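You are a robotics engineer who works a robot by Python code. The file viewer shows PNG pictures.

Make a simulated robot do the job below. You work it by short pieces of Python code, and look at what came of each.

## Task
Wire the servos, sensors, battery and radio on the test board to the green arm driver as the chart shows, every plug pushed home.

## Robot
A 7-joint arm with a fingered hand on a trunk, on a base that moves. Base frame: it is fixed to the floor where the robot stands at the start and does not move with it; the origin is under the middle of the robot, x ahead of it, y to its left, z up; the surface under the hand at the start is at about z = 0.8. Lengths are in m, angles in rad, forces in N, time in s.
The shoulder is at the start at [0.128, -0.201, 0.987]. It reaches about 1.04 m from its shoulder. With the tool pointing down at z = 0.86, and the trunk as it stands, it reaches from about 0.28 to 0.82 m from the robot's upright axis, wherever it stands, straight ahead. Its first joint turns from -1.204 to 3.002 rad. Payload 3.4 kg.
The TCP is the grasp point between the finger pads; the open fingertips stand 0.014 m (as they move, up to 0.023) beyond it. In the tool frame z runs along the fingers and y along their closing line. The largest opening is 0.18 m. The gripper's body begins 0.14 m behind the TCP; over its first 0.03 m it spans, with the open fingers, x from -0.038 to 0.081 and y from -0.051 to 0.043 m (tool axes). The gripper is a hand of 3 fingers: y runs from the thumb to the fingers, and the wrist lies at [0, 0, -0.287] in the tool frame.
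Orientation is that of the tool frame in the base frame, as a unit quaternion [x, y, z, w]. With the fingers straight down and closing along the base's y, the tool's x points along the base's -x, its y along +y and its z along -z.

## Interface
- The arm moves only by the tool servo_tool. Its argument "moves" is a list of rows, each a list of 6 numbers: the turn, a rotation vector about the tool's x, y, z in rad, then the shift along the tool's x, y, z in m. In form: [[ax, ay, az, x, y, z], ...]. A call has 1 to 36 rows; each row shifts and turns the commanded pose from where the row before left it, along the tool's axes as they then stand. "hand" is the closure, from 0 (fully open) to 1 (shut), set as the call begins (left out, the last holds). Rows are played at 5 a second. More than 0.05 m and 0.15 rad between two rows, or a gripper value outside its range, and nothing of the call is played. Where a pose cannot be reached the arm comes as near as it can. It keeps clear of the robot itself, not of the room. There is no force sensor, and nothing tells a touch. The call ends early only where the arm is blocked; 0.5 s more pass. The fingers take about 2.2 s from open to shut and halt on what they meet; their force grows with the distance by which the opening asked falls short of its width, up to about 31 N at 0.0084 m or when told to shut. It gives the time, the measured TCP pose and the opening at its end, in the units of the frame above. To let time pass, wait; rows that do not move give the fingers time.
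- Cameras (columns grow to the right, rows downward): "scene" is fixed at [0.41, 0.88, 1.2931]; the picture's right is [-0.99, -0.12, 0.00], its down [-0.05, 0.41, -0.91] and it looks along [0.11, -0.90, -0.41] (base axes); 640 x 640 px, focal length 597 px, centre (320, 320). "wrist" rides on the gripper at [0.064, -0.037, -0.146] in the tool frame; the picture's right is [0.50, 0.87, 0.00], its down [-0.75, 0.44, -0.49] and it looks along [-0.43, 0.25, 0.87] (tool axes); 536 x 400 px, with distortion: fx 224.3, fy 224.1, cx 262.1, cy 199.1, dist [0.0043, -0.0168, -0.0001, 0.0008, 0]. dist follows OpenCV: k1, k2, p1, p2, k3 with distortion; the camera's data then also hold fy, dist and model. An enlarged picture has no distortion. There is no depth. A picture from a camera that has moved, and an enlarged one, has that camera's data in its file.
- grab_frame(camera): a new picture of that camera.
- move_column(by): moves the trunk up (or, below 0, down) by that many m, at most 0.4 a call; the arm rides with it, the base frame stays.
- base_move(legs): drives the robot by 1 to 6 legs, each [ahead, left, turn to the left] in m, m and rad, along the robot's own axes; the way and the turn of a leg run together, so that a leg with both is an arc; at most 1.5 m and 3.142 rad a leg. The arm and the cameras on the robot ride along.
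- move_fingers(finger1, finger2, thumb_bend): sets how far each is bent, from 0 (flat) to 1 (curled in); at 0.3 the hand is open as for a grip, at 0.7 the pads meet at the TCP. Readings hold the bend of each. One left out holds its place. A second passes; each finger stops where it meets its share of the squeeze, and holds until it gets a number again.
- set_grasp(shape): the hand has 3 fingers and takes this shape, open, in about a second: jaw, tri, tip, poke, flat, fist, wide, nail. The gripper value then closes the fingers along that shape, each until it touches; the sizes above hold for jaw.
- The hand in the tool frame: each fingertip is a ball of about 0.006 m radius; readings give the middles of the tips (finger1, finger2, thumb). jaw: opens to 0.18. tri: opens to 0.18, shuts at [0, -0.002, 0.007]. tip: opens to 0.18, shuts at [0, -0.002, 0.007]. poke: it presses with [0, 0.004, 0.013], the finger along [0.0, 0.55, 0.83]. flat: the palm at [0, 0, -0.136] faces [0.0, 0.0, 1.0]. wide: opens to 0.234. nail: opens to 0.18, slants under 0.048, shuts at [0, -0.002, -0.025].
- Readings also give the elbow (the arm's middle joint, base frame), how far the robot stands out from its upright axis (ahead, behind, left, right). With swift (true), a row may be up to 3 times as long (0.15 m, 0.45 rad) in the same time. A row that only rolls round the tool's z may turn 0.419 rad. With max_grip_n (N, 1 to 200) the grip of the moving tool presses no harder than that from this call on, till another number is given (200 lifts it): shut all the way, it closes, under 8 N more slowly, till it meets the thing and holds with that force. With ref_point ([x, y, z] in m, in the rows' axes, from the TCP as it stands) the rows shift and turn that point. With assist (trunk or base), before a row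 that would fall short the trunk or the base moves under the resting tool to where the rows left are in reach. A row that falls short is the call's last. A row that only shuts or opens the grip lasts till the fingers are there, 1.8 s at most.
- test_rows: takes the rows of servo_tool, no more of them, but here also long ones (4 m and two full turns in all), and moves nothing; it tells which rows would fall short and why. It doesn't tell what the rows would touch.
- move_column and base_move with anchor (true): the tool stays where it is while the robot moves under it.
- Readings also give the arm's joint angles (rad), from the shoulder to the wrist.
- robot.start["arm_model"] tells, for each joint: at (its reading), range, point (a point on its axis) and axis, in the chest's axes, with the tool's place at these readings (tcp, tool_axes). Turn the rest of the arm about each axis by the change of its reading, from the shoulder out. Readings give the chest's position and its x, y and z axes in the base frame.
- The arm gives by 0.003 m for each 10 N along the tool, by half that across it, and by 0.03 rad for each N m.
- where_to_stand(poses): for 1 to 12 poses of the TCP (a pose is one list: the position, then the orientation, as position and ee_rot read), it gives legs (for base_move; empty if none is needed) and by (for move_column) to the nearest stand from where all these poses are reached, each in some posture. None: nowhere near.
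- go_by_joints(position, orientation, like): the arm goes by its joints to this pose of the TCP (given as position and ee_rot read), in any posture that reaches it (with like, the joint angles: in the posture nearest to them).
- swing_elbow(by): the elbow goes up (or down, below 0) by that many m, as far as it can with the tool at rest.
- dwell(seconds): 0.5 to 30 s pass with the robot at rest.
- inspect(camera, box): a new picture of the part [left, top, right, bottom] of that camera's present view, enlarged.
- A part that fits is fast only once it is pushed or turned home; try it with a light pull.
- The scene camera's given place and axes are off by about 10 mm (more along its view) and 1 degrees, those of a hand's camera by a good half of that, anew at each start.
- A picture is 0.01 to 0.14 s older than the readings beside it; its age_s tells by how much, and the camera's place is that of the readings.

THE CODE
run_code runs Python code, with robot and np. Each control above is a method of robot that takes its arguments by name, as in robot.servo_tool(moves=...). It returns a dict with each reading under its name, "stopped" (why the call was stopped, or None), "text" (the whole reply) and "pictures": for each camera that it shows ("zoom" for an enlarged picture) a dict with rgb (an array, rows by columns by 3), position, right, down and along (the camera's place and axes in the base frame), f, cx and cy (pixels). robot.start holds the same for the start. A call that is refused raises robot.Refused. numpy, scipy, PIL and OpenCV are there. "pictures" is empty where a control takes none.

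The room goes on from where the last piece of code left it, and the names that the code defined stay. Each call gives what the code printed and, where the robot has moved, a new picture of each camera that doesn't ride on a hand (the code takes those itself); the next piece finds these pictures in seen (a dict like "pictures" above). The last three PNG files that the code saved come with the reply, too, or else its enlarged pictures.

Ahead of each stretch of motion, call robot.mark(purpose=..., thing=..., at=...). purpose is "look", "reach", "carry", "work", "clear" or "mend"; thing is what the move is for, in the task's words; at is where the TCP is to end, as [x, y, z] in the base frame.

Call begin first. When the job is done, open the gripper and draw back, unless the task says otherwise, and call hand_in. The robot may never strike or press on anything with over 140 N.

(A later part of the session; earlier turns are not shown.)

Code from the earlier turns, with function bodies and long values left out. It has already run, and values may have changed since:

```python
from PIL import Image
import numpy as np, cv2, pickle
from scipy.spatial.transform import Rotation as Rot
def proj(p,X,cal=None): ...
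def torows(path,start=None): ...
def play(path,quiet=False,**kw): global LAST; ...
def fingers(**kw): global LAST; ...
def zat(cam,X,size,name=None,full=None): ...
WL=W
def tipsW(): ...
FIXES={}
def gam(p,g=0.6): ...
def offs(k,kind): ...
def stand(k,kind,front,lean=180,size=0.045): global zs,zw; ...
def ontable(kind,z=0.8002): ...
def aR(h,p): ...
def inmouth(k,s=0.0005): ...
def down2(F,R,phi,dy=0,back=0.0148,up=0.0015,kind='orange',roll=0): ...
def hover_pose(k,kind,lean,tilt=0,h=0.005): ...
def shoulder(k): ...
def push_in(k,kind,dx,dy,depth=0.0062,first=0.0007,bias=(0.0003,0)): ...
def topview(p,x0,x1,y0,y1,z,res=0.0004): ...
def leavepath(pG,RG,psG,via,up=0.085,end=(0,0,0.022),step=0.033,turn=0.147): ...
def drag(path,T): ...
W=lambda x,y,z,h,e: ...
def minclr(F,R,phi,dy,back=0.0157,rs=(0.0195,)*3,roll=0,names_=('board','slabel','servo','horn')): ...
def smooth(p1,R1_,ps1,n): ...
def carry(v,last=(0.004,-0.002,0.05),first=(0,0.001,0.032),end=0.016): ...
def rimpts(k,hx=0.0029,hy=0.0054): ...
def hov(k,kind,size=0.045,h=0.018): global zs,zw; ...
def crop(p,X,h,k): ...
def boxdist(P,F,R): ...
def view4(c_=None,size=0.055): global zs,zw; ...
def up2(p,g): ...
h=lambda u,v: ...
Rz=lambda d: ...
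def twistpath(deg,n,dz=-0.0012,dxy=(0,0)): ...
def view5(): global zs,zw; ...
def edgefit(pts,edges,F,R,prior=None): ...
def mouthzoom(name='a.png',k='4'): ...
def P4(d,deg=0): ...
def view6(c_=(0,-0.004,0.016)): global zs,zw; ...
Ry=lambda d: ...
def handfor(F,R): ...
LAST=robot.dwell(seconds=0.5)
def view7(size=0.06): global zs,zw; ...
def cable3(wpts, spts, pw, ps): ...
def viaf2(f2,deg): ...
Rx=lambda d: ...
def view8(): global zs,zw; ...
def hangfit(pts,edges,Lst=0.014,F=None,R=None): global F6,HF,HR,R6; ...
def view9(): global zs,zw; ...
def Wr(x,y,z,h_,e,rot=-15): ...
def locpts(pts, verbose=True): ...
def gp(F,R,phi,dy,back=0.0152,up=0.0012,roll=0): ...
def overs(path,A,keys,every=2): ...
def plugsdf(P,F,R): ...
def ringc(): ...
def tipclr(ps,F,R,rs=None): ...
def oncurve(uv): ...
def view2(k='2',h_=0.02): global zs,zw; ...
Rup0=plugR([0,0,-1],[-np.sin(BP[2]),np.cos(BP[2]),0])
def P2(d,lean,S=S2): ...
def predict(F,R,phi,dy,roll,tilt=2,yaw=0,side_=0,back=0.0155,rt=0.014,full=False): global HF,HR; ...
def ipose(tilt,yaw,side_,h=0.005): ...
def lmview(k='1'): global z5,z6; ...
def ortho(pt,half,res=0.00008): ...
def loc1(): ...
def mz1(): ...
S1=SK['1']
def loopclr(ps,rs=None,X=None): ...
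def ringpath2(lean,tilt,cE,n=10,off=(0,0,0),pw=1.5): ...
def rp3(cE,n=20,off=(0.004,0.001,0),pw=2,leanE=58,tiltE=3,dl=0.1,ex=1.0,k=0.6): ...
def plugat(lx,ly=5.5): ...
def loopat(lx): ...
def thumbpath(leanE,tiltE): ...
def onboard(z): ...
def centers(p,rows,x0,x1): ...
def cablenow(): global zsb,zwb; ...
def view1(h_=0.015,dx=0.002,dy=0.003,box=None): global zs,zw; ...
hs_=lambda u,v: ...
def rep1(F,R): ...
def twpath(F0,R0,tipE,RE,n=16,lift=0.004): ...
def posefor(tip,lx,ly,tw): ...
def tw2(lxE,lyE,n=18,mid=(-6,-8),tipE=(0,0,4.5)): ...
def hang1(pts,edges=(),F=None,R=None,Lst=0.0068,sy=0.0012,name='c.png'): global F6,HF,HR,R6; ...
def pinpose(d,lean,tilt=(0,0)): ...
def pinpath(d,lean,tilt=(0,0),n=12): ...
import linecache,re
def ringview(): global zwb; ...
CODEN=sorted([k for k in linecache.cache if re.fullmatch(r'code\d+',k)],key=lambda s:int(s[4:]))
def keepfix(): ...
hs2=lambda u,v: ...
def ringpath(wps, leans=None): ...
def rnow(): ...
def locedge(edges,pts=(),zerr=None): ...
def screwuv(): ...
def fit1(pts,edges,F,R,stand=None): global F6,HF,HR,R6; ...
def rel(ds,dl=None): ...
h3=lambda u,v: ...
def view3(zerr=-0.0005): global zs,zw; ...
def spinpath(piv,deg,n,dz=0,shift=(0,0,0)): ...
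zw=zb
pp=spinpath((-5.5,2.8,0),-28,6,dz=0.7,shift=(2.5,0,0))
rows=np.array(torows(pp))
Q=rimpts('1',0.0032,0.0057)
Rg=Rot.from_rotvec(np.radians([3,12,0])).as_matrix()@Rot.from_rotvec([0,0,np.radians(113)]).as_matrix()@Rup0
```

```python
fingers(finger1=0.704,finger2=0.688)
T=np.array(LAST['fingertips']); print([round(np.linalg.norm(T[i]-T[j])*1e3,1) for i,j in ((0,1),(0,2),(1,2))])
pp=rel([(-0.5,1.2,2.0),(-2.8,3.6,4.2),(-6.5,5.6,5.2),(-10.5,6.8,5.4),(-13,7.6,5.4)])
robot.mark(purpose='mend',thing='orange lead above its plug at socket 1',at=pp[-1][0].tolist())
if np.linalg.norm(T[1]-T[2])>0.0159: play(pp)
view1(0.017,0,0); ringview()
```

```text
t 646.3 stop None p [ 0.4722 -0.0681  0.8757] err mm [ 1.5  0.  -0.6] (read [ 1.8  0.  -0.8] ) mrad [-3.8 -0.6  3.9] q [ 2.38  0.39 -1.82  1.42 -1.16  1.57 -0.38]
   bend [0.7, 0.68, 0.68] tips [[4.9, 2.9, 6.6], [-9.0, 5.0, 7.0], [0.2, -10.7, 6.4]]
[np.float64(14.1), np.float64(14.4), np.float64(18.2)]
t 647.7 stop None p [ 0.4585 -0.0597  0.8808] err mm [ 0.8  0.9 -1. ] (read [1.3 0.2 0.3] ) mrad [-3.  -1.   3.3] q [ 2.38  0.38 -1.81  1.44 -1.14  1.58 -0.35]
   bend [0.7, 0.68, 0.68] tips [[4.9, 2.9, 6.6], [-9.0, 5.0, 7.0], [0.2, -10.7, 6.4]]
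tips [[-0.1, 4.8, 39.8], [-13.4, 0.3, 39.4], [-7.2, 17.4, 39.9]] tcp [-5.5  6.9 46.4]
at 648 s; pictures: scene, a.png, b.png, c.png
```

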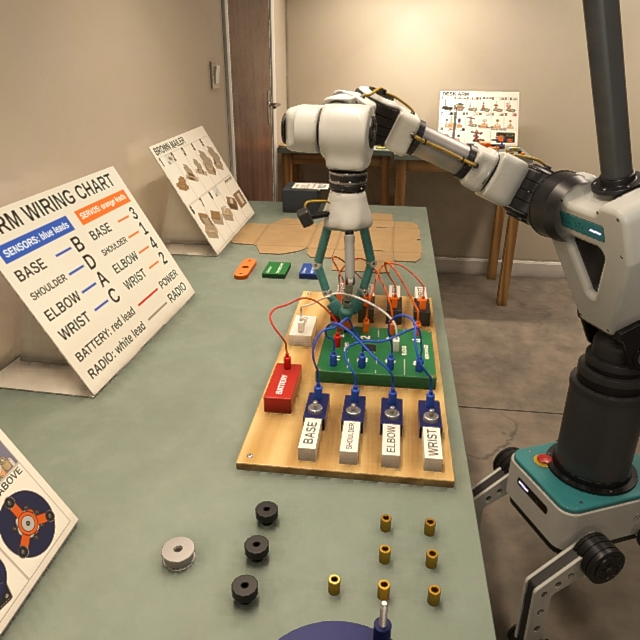

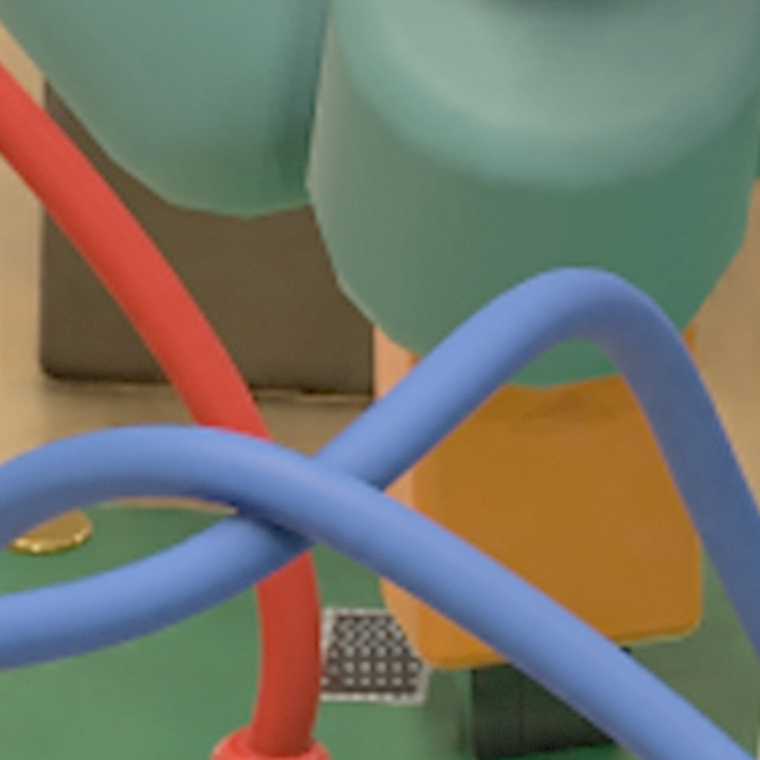

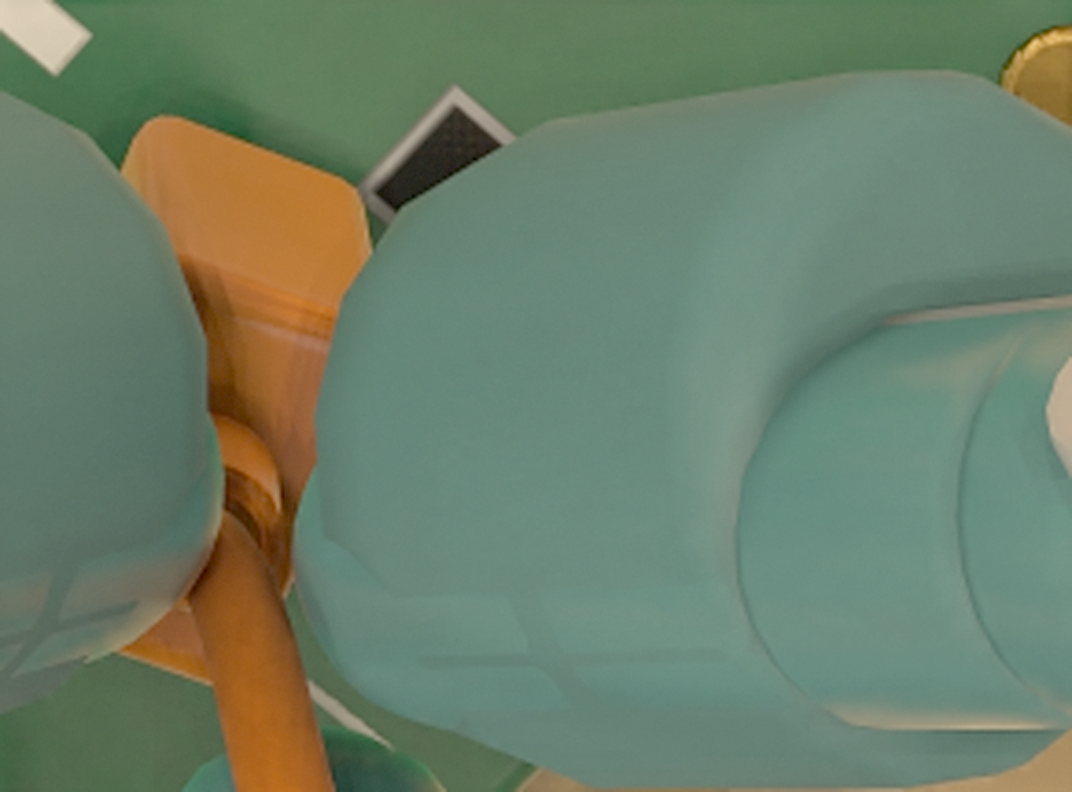

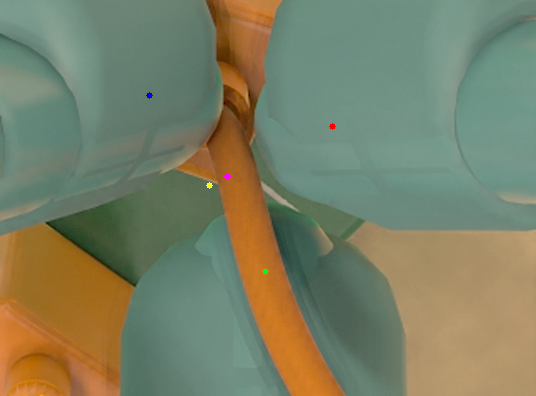

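```python
Q=rimpts('1',0.0032,0.0057); print(np.round(proj(zw,Q)*2))
locedge([],[(zw,Q[1],h(455,85)),(zw,Q[0],h(358,190))],zerr=-0.0007); print(np.round((tipsW()-S1)*1e3,1)); rnow()
Rg=Rot.from_rotvec(np.radians([0,2,0])).as_matrix()@Rot.from_rotvec([0,0,np.radians(113)]).as_matrix()@Rup0
fit1([('s','ft1',hs_(430,666)),('s','ft2',hs_(697,628)),('s','nt1',hs_(479,757)),('w','ft1',h(160,117)),('w','fb1',h(354,188)),('w',[0,0,-0.026],h(226,535))],
     [('w','rt2','rb2',h(170,668)),('w','rt1','rb1',h(290,325)),('w','ft1','ft2',h(126,168)),('w','fb1','rb1',h(367,245)),('s','rt2','ft2',hs_(693,330)),('s','rb1','fb1',hs_(376,350)),('s','rt1','ft1',hs_(416,490)),('s','nt1','nt2',hs_(600,745))],S1+[-0.010,0.010,0.0075],Rg,stand=0)
```

```text
[[365. 206.]
 [466.  98.]
 [662. 266.]
 [560. 371.]]
fix [ 0.3  0.5 -0.  -0.6  0.3  0.1] [ 0.1  -0.07 -0.09  0.08  0.  ] true err [ 0.7  0.3 -0.7]
[[ -0.3   4.3  40.1]
 [-13.6  -0.3  39.7]
 [ -7.3  16.8  40.2]]
ringc [-8.9  7.7 40. ]
res [-0.2 -0.4  0.1 -0.5  0.1  0.7  0.1 -0.1 -0.1 -0.1 -0.4  0.6 -0.1  0.7  0.6 -0.1 -0.3 -0.1  0.1 -0.3  0. ]
front [-9.6  9.5  7.6] tongue [-10.1   9.6   0.1] top leans [ 3.8 -0.5] twist 110.0 boot [-7.9  9.3 33.5]
  corners [[-5.2, 9.1, -0.2], [-6.5, 12.9, -0.1], [-13.7, 6.3, 0.3], [-15.0, 10.0, 0.4]]
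tips in plug [[-5.2, -7.0, -33.1], [8.8, -7.1, -31.8], [-2.6, 7.1, -32.6]] ringc in plug [  1.8  -1.  -32.4]
at 648 s; pictures: a.png
```

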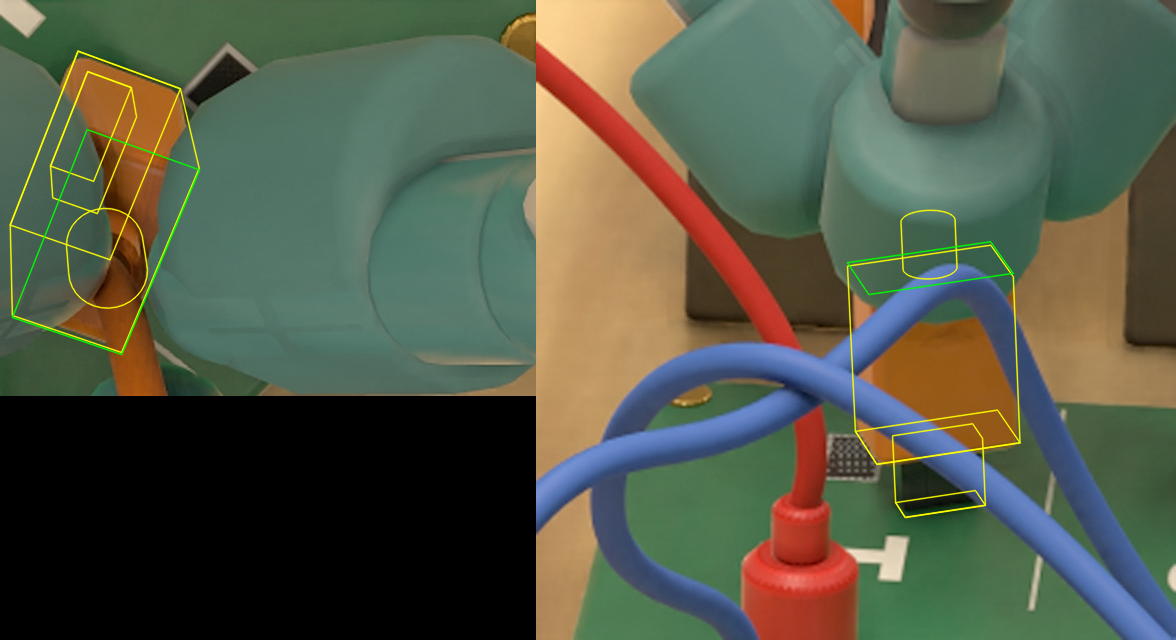

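```python
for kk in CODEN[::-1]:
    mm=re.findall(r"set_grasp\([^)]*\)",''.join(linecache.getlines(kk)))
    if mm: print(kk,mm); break
robot.mark(purpose='mend',thing='boot of the orange plug at socket 1',at=(S1+[-0.010,0.0096,0.040]).tolist())
fingers(finger1=0.697,finger2=0.696,thumb_bend=0.696)
T=np.array(LAST['fingertips']); print([round(float(np.linalg.norm(T[i]-T[j])*1e3),1) for i,j in ((0,1),(0,2),(1,2))],ringc())
view1(0.017,-0.006,0.006); ringview()
```

```text
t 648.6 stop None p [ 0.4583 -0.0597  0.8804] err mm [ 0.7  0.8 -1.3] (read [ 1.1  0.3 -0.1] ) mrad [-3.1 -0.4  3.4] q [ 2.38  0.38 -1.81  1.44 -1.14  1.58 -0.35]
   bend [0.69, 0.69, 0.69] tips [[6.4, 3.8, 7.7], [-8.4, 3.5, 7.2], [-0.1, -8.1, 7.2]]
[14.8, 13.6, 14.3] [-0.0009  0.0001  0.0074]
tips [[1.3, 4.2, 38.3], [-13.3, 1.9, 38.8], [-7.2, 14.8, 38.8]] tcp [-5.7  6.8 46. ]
at 649 s; pictures: scene, a.png, b.png, c.png
```

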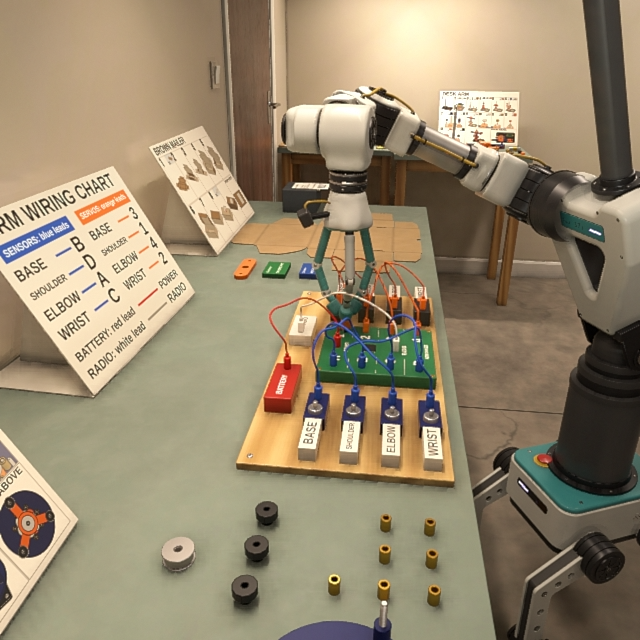

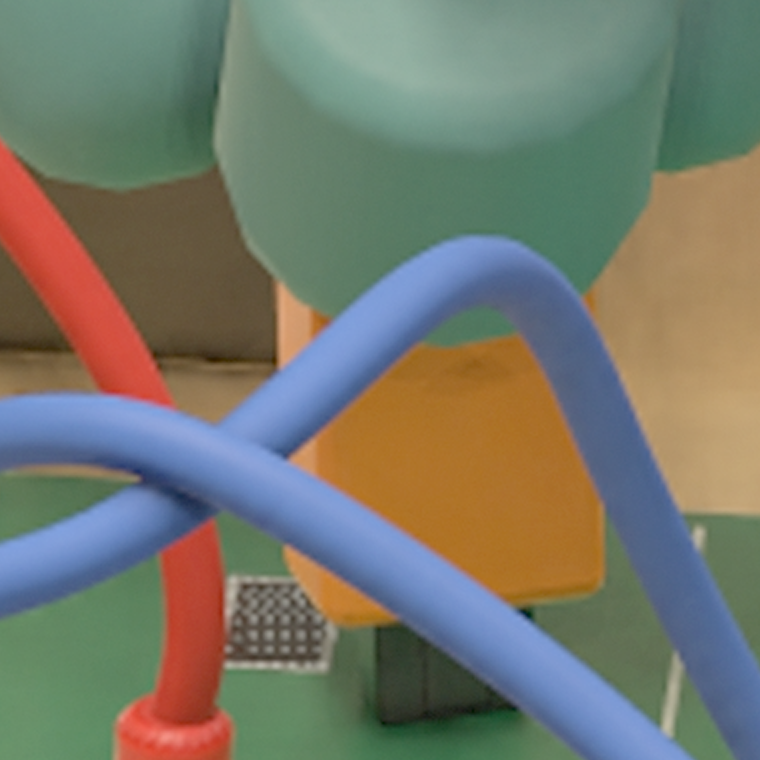

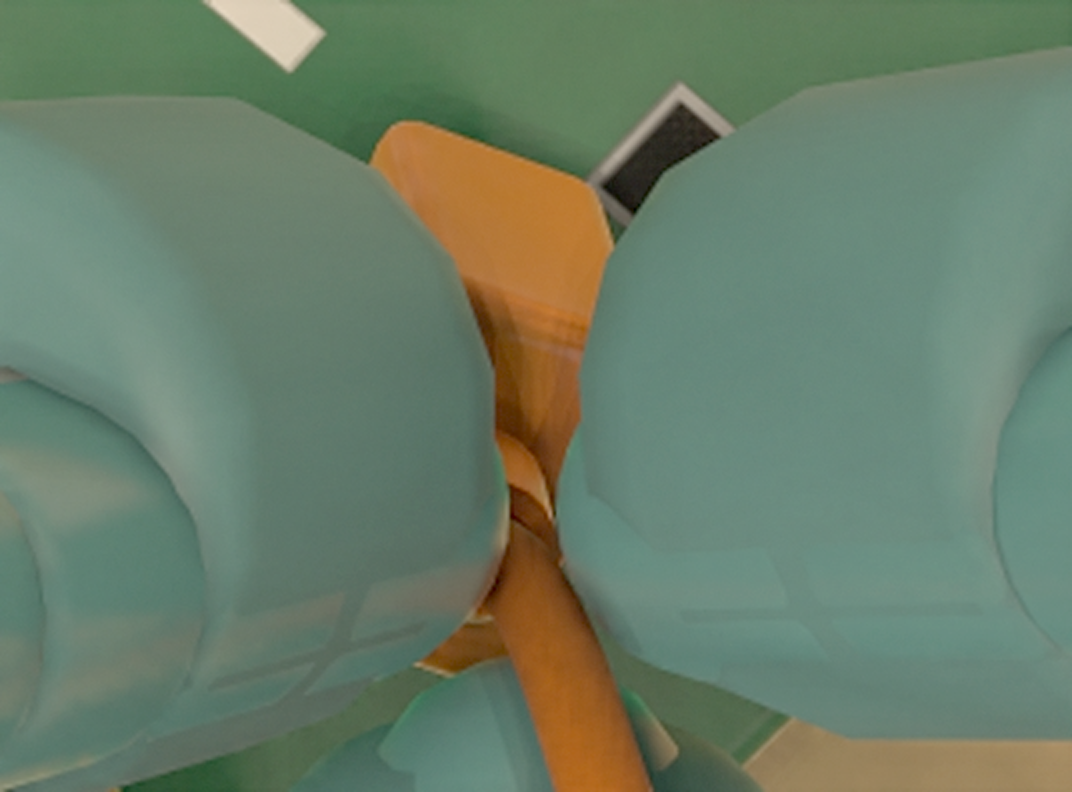

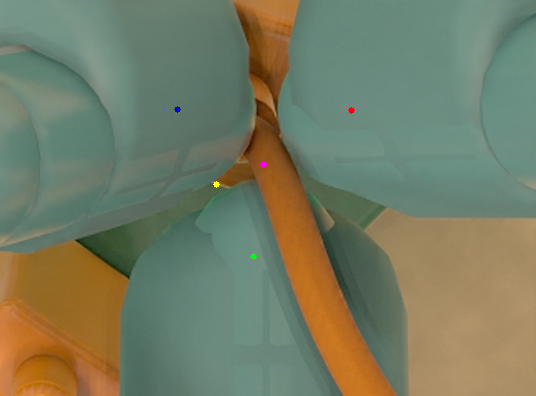

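```python
Q=rimpts('1',0.0032,0.0057)
locedge([],[(zw,Q[1],h(680,82)),(zw,Q[0],h(585,186))],zerr=-0.0007); rnow()
pp=ringpath([(-7.8,7.6,39.0),(-9.3,8.9,38.3),(-10.1,9.6,37.2),(-10.1,9.6,35.6),(-10.1,9.6,34.0),(-10.1,9.6,32.8)],[96,88.5,82,80,80,80])
rows=np.array(torows(pp)); assert np.linalg.norm(rows[:,:3],axis=1).max()<0.149
play(pp); view1(0.017,-0.006,0.006); ringview()
```

```text
fix [-0.2  0.5 -0.4 -0.5 -0.2  0. ] [ 0.09 -0.03 -0.09  0.03 -0.02] true err [ 0.3  0.8 -0.8]
ringc [-6.9  6.5 39.2]
t 650.5 stop None p [ 0.4543 -0.0588  0.8751] err mm [-0.3 -1.  -0.2] (read [ 0.6 -0.6 -0.4] ) mrad [-0.5 -0.3  2.5] q [ 2.4   0.37 -1.86  1.45 -1.12  1.54  0.  ]
   bend [0.69, 0.69, 0.69] tips [[6.4, 3.8, 7.7], [-8.4, 3.5, 7.2], [-0.1, -8.1, 7.2]]
tips [[-4.1, 2.9, 33.0], [-18.6, 5.7, 33.5], [-8.4, 15.8, 33.5]] tcp [-9.7  7.8 40.7]
at 650 s; pictures: scene, a.png, b.png, c.png
```

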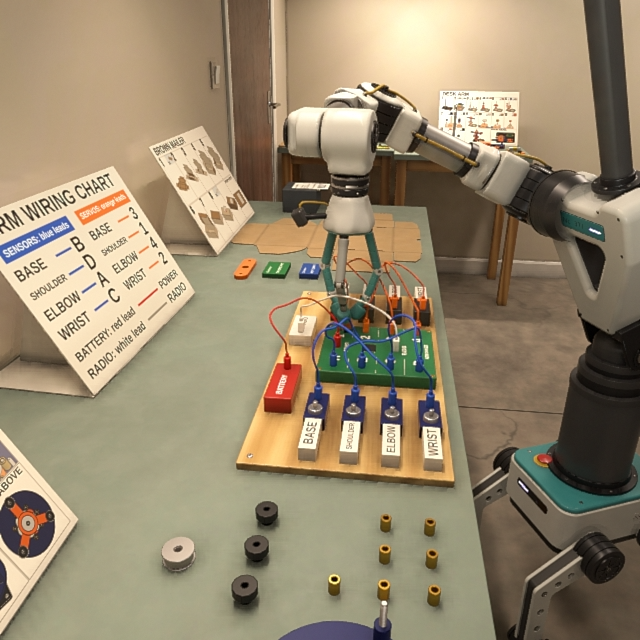

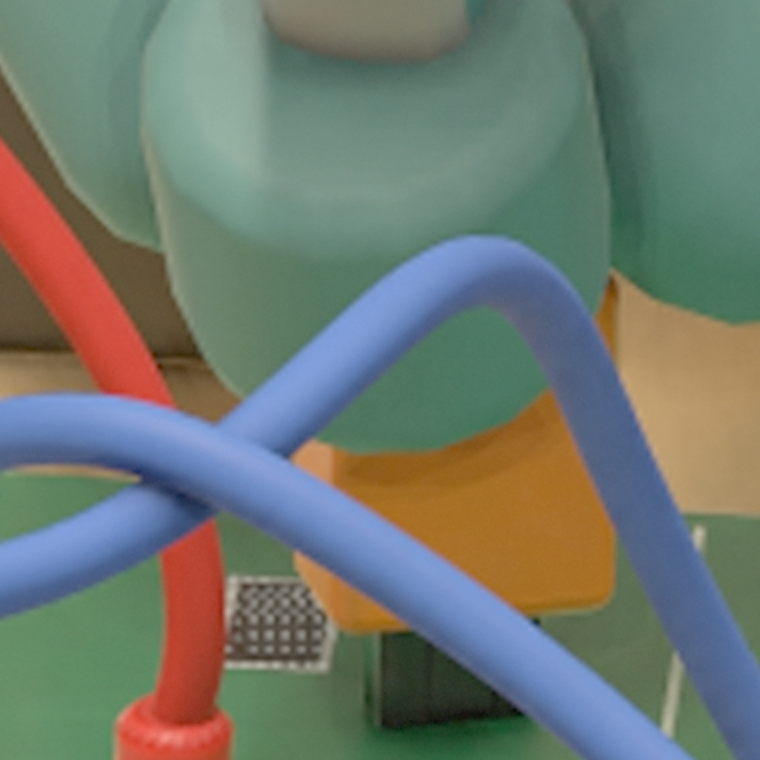

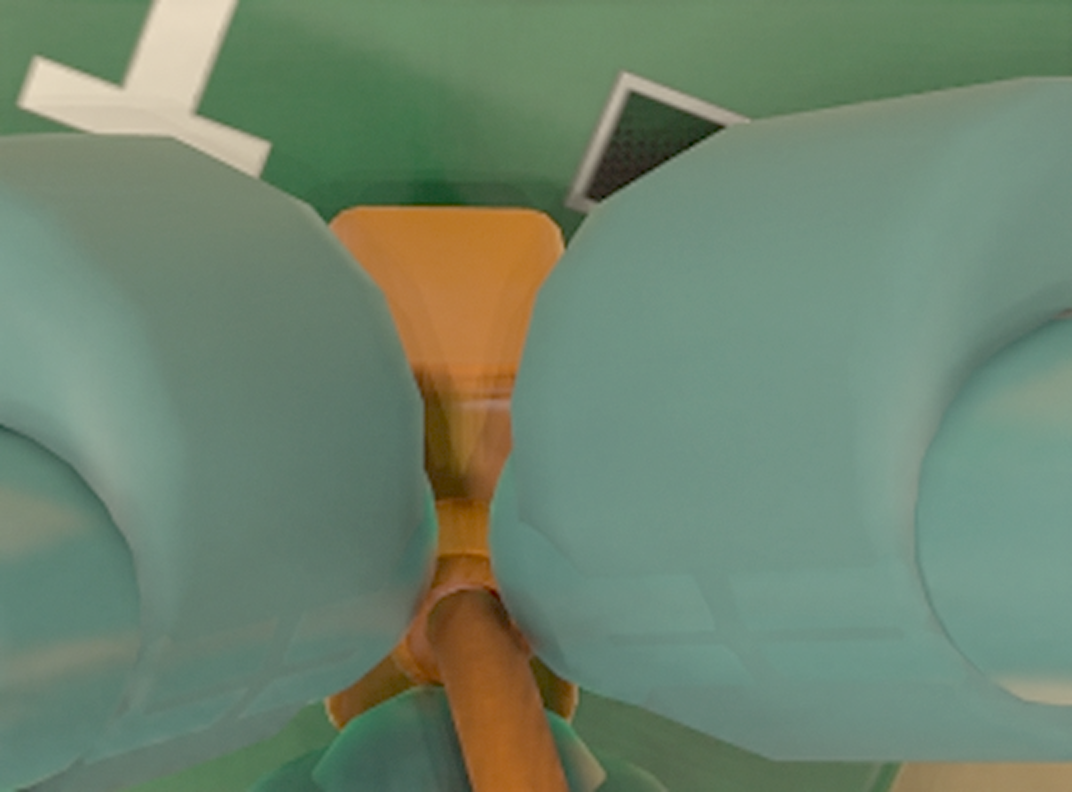

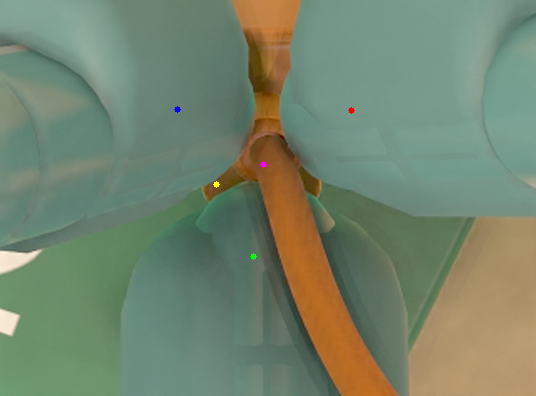

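```python
Q=rimpts('1',0.0032,0.0057)
locedge([],[(zw,Q[1],h(621,71)),(zw,Q[0],h(566,205)),screwuv()],zerr=-0.0003); rnow()
Rg=Rot.from_rotvec([0,0,np.radians(110)]).as_matrix()@Rup0
fit1([('s','ft1',hs_(343,630)),('s','ft2',hs_(608,602)),('s','nt1',hs_(383,727)),('w','ft1',h(342,213)),('w','fb1',h(549,214)),('w',[0,0,-0.026],h(463,625)),('w','rt2',h(333,720)),('w','rb2',h(572,716))],
     [('w','rt1','rb1',h(480,395)),('s','rt2','ft2',hs_(615,320)),('s','rt1','ft1',hs_(337,465)),('s','nt1','nt2',hs_(510,716))],S1+[-0.010,0.010,0.0075],Rg,stand=0)
print(LAST['text'])
```

```text
screw px [277. 208.] [271. 199.] [5.7 6.2]
fix [-0.5 -0.5 -0.3  0.9 -0.9  1.2] [-0.01 -0.06 -0.08 -0.1   0.08  0.14 -0.01] true err [ 0.2 -0.2 -0.3]
ringc [-10.2   8.7  33.2]
res [-0.3 -0.3  0.1 -0.6  0.1  0.5  0.2 -0.1 -0.1 -0.2 -0.2  0.1  0.7  0.9 -0.6  1.   0.9 -0.2  0.  -0.2  0. ]
front [-9.8  8.8  7.3] tongue [-10.    8.9  -0.2] top leans [ 1.2 -0.1] twist 111.4 boot [-9.2  8.8 33.3]
  corners [[-5.1, 8.5, -0.3], [-6.4, 12.3, -0.3], [-13.5, 5.4, -0.2], [-14.9, 9.2, -0.1]]
tips in plug [[-3.6, -6.7, -25.8], [9.1, 0.9, -25.9], [-3.9, 6.8, -26.2]] ringc in plug [  0.9   0.2 -26. ]
clock: 650.5
position: [0.4551, -0.0584, 0.8749]
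ee_rot: [0.996, -0.087, 0.002, 0.001]
finger_gap: 0.0001
shape: fingers
bend: [0.69, 0.69, 0.69]
fingertips: [[0.0064, 0.0038, 0.0077], [-0.0084, 0.0035, 0.0072], [-0.0001, -0.0081, 0.0072]]
joint angles: [2.402, 0.368, -1.857, 1.449, -1.119, 1.538, 0.002]
elbow: [0.4235, -0.4154, 1.1641]
joints allow a turn about the tool's z of: [3.316, -2.967]
trunk travel left (down, up): [-0.112, 0.43]
robot x, y, heading: [-0.1102, -0.299, 0.392]
stands out: [0.722, 0.285, 0.262, 0.394]
chest position: [-0.0128, -0.2611, 1.0063]
chest axes: [[0.8672, 0.3595, -0.3446], [-0.382, 0.9242, 0.0028], [0.3195, 0.1292, 0.9387]]
at 650 s; pictures: a.png
```

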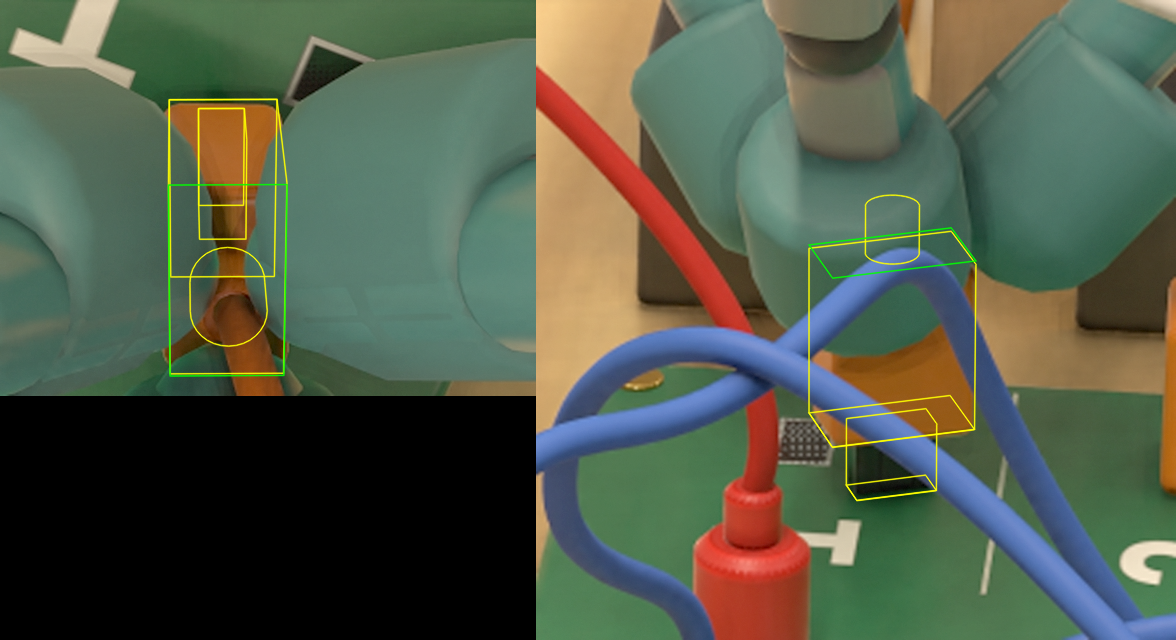

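```python
fingers(finger1=0.70,finger2=0.704,thumb_bend=0.699)
T=np.array(LAST['fingertips']); print([round(float(np.linalg.norm(T[i]-T[j])*1e3),1) for i,j in ((0,1),(0,2),(1,2))],ringc())
view1(0.017,-0.006,0.006); ringview()
```

```text
t 651.8 stop None p [ 0.4536 -0.0572  0.8758] err mm [-0.9  0.6  0.5] (read [-0.5  0.8  1.4] ) mrad [-0.6  0.1 -0.5] q [ 2.4   0.37 -1.86  1.45 -1.12  1.54  0.  ]
   bend [0.7, 0.7, 0.7] tips [[4.7, 5.0, 7.1], [-6.3, 3.6, 6.9], [0.1, -8.1, 8.2]]
[11.1, 13.9, 13.4] [-0.0002 -0.0006  0.0074]
tips [[-6.6, 3.6, 34.3], [-17.2, 6.9, 34.5], [-8.8, 17.3, 33.2]] tcp [-10.3   9.3  41.4]
at 652 s; pictures: scene, a.png, b.png, c.png
```

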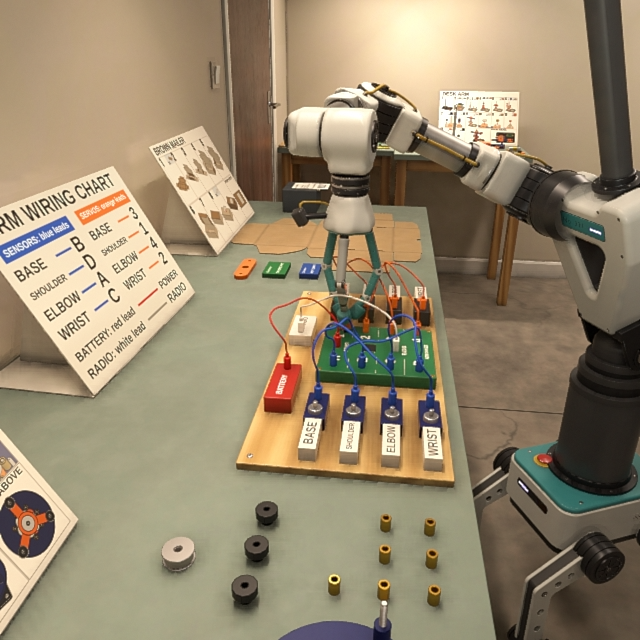

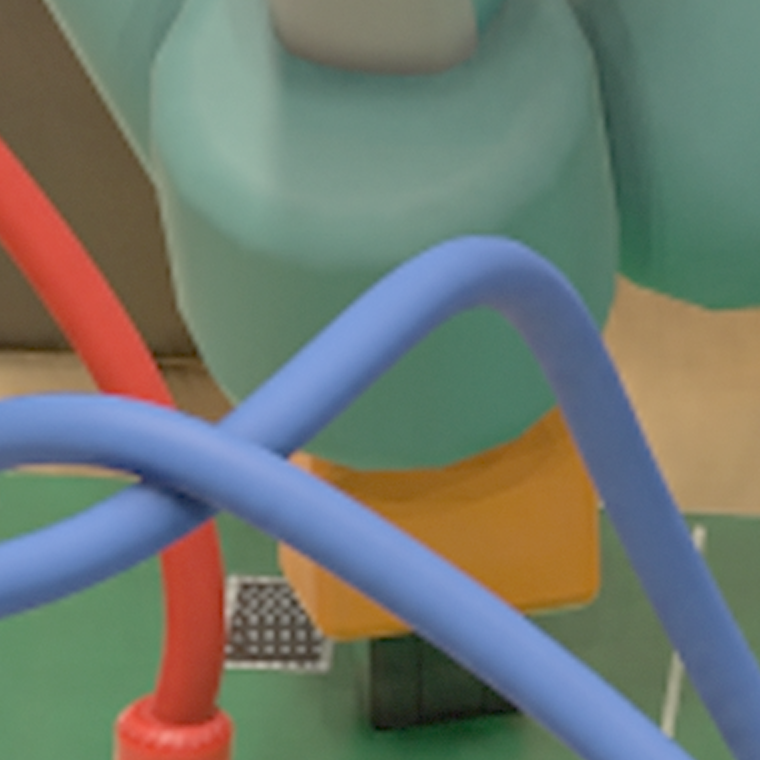

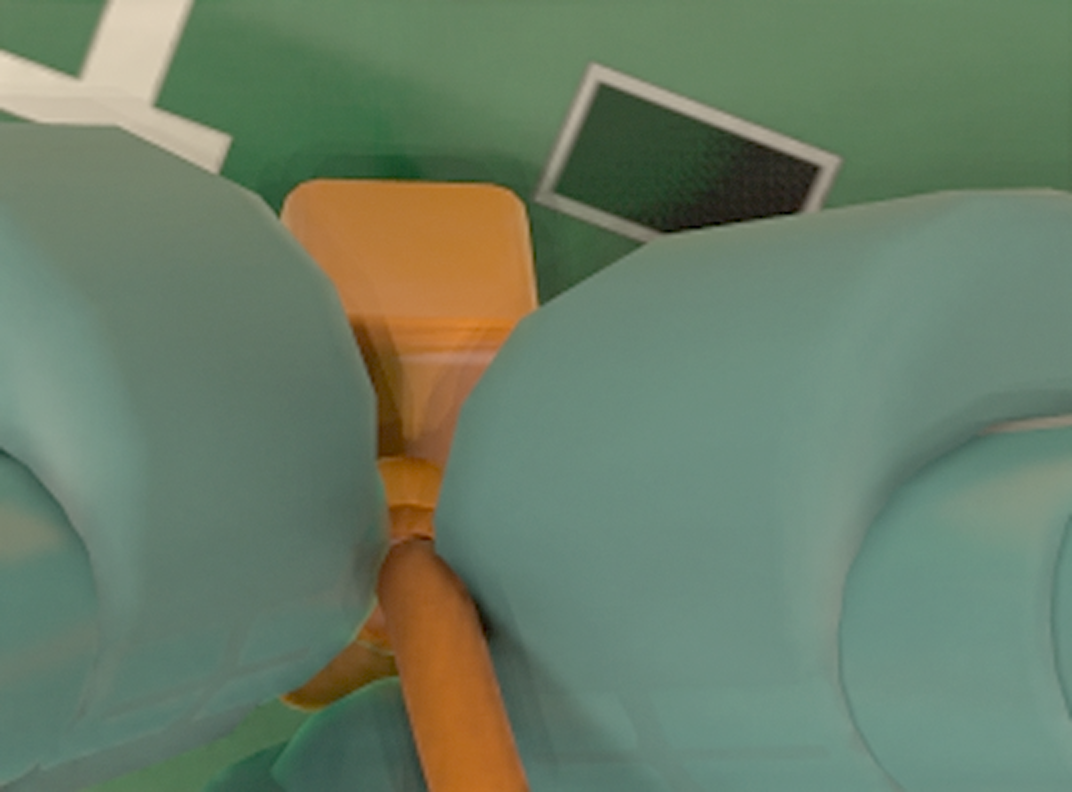

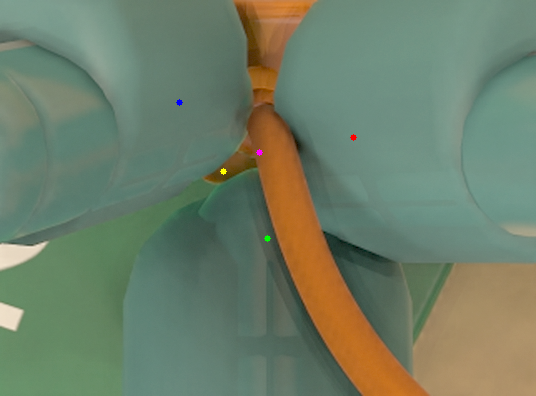

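```python
pp=rel([(0,0,0),(0,0,1.5),(0.5,-0.5,3.2)])
robot.mark(purpose='mend',thing='orange plug over socket 1',at=pp[-1][0].tolist())
play(pp,max_grip_n=4); view1(0.017,-0.006,0.006); ringview(); print(LAST['text'][:300])
```

```text
t 653.2 stop None p [ 0.4551 -0.0566  0.8781] err mm [ 0.1  1.6 -0.5] (read [1.  1.3 1. ] ) mrad [-2.1  0.5  1.3] q [ 2.4   0.37 -1.85  1.44 -1.12  1.54  0.  ]
   bend [0.7, 0.7, 0.69] tips [[4.8, 5.4, 6.8], [-6.3, 3.6, 6.9], [0.3, -6.3, 5.6]]
tips [[-5.1, 3.7, 36.9], [-15.7, 7.4, 36.8], [-7.5, 16.0, 38.1]] tcp [-8.9  9.9 43.7]
clock: 653.2
position: [0.456, -0.057, 0.8795]
ee_rot: [0.996, -0.087, 0.002, 0.001]
finger_gap: 0.0001
shape: fingers
bend: [0.7, 0.7, 0.69]
fingertips: [[0.0048, 0.0054, 0.0068], [-0.0063, 0.0036, 0.0069], [0.0003, -0.0063, 0.0056]]
joint angles: [2.405, 0.367, -1.854, 1.443, -1.117, 1.543, 0.0]
e
at 653 s; pictures: scene, a.png, b.png, c.png
```

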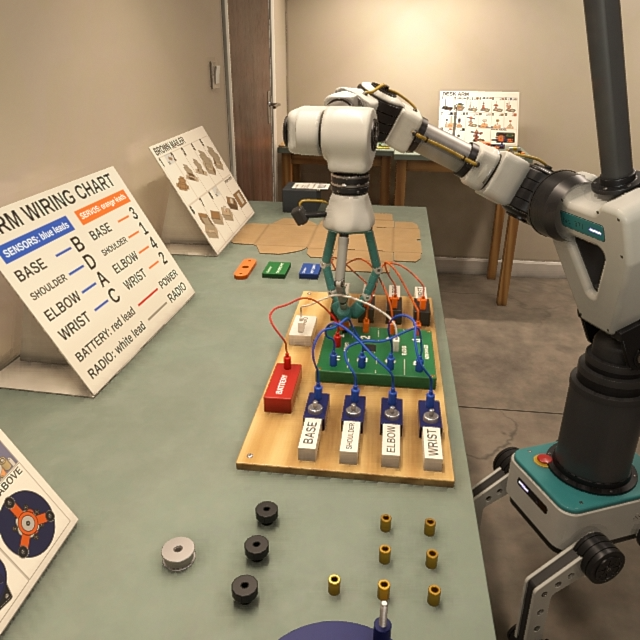

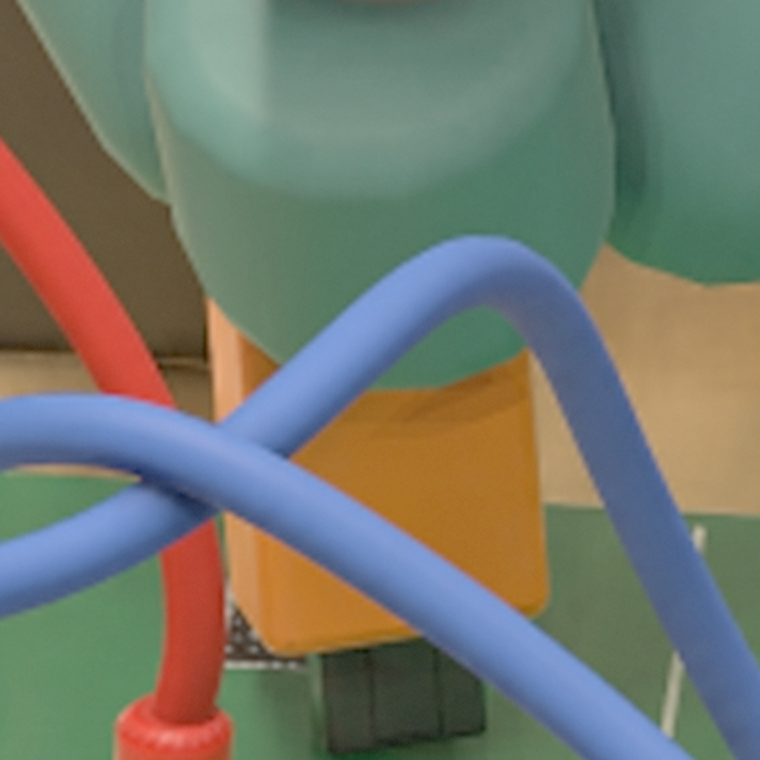

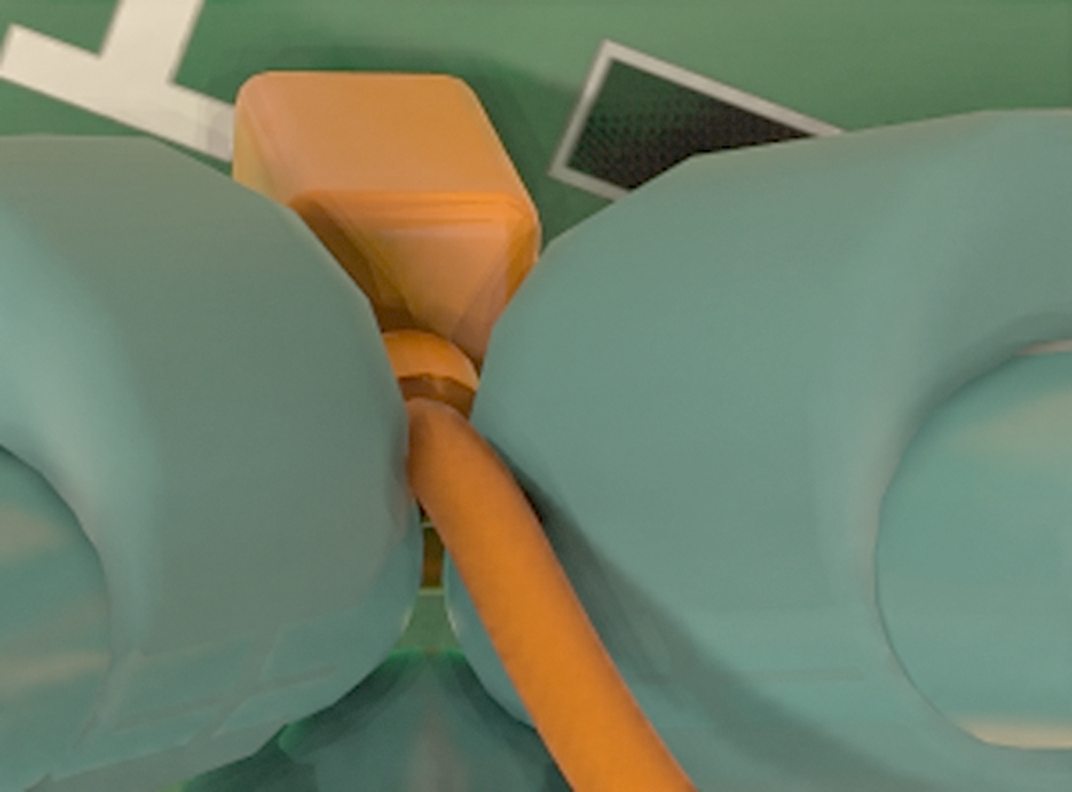

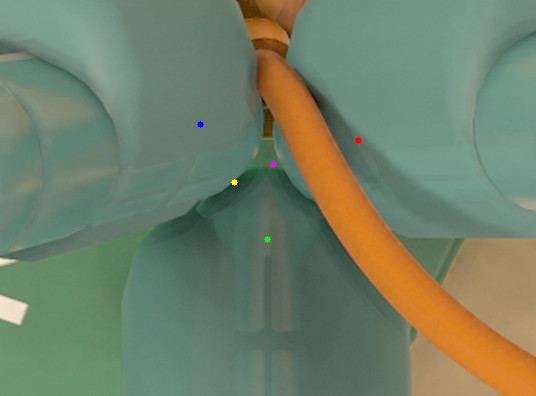

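```python
Q=rimpts('1',0.0032,0.0057)
locedge([],[(zw,Q[1],h(605,39)),(zw,Q[0],h(548,175)),screwuv()],zerr=-0.0007); rnow(); print(np.round((tipsW()-S1)*1e3,1))
Rg=Rot.from_rotvec(np.radians([6,4,0])).as_matrix()@Rot.from_rotvec([0,0,np.radians(110)]).as_matrix()@Rup0
fit1([('s','ft1',hs_(277,652)),('s','ft2',hs_(544,608)),('s','nt1',hs_(335,753)),('s','nt2',hs_(484,731)),('w','ft1',h(250,77)),('w','fb1',h(463,80)),('w',[0,0,-0.026],h(435,428)),('w','rb1',h(530,208))],
     [('w','rt1','rb1',h(400,205)),('w','rt2','rb2',h(432,590)),('s','rt2','ft2',hs_(527,360)),('s','rt1','ft1',hs_(248,350)),('s','rb1','fb1',hs_(210,310))],S1+[-0.007,0.012,0.0075],Rg)
Image.fromarray(gam(zat('scene',S1+[0,-0.02,0.07],0.2),0.7)['rgb']).save('c.png')
Image.fromarray(cv2.resize(gam(WL,0.7)['rgb'],None,fx=2,fy=2,interpolation=cv2.INTER_CUBIC)).save('b.png')
```

```text
screw px [267. 188.] [274. 195.] [5.8 6.2]
fix [ 0.4  0.2  0.3 -0.1  0.2  1.3] [-0.02 -0.03 -0.04 -0.09  0.07  0.13  0.02] true err [-0.1  1.2 -0.6]
ringc [-9.3  8.8 37.1]
[[ -5.3   3.2  36.7]
 [-15.9   6.9  36.6]
 [ -7.7  15.5  37.9]]
res [-0.2 -0.2  0.1 -0.4 -0.   0.6  0.2  0.3  0.4  0.1 -0.1 -0.1 -0.1  1.1 -0.1 -0.2  0.  -0.1 -0.1 -0.2 -0.2]
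front [-6.7 13.2  7.8] tongue [-7.6 13.7  0.4] top leans [ 6.6 -4.1] twist 110.4 boot [-3.7 11.3 33.6]
  corners [[-2.7, 13.3, -0.2], [-4.0, 17.0, 0.2], [-11.2, 10.3, 0.6], [-12.5, 14.1, 1.0]]
tips in plug [[4.3, -6.8, -29.5], [13.1, 0.0, -27.9], [2.7, 5.7, -29.5]] ringc in plug [  6.3  -0.2 -29. ]
at 653 s; pictures: a.png, c.png, b.png
```

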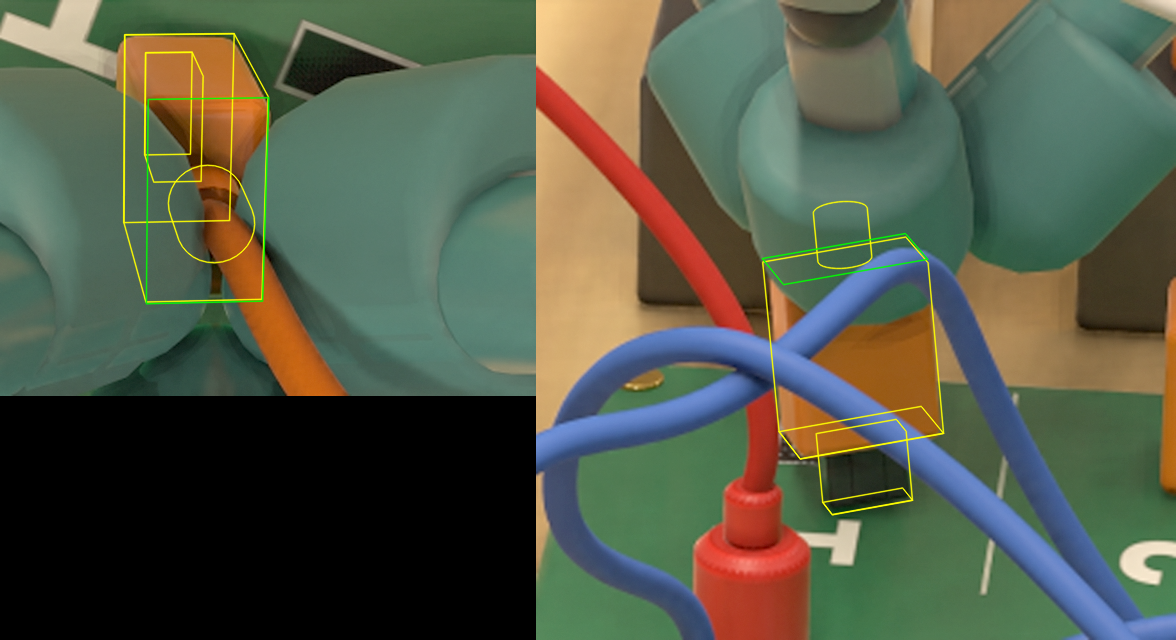

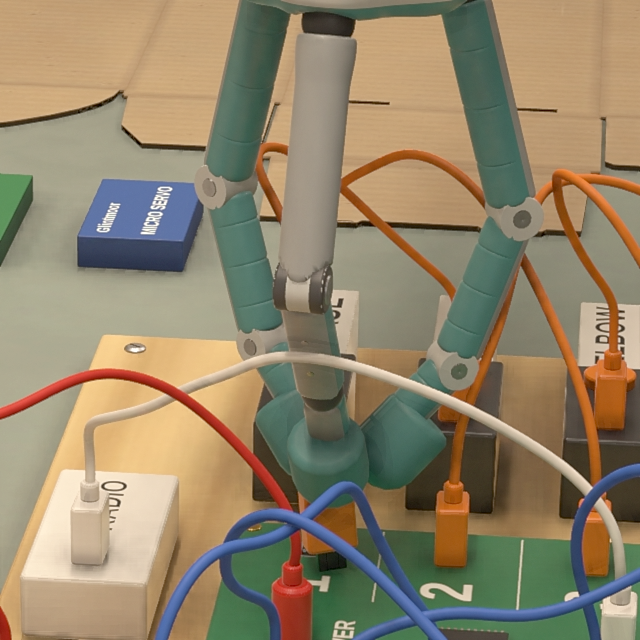

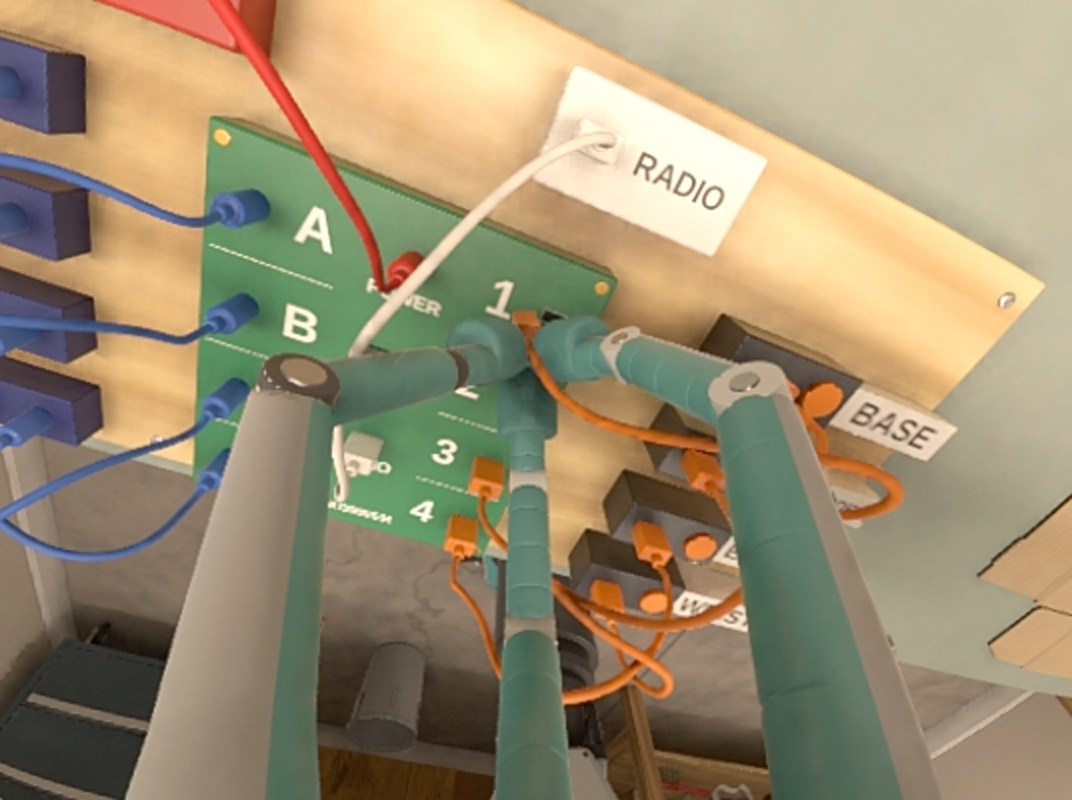

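```python
pp=rel([(0,0,1.5),(0.3,-1.5,3.2),(1.8,-6.5,3.6),(3.4,-12,3.4),(4.2,-14.8,3.2)])
robot.mark(purpose='mend',thing='orange plug over socket 1',at=pp[-1][0].tolist())
play(pp[:2]); view1(0.017,-0.006,0.006); print(LAST['bend'])
```

```text
t 654.3 stop None p [ 0.4561 -0.0591  0.882 ] err mm [0.8 0.7 0.3] (read [ 0.6 -0.3 -0.4] ) mrad [-3.6  0.7  0.6] q [ 2.41  0.37 -1.85  1.44 -1.12  1.55 -0.  ]
   bend [0.7, 0.7, 0.69] tips [[6.3, 4.2, 7.4], [-6.3, 3.6, 6.9], [0.1, -7.7, 7.2]]
tips [[-2.4, 2.2, 40.2], [-14.7, 5.0, 40.7], [-6.5, 15.0, 40.4]] tcp [-7.9  7.4 47.6]
[0.7, 0.7, 0.69]
at 654 s; pictures: scene, a.png, b.png
```

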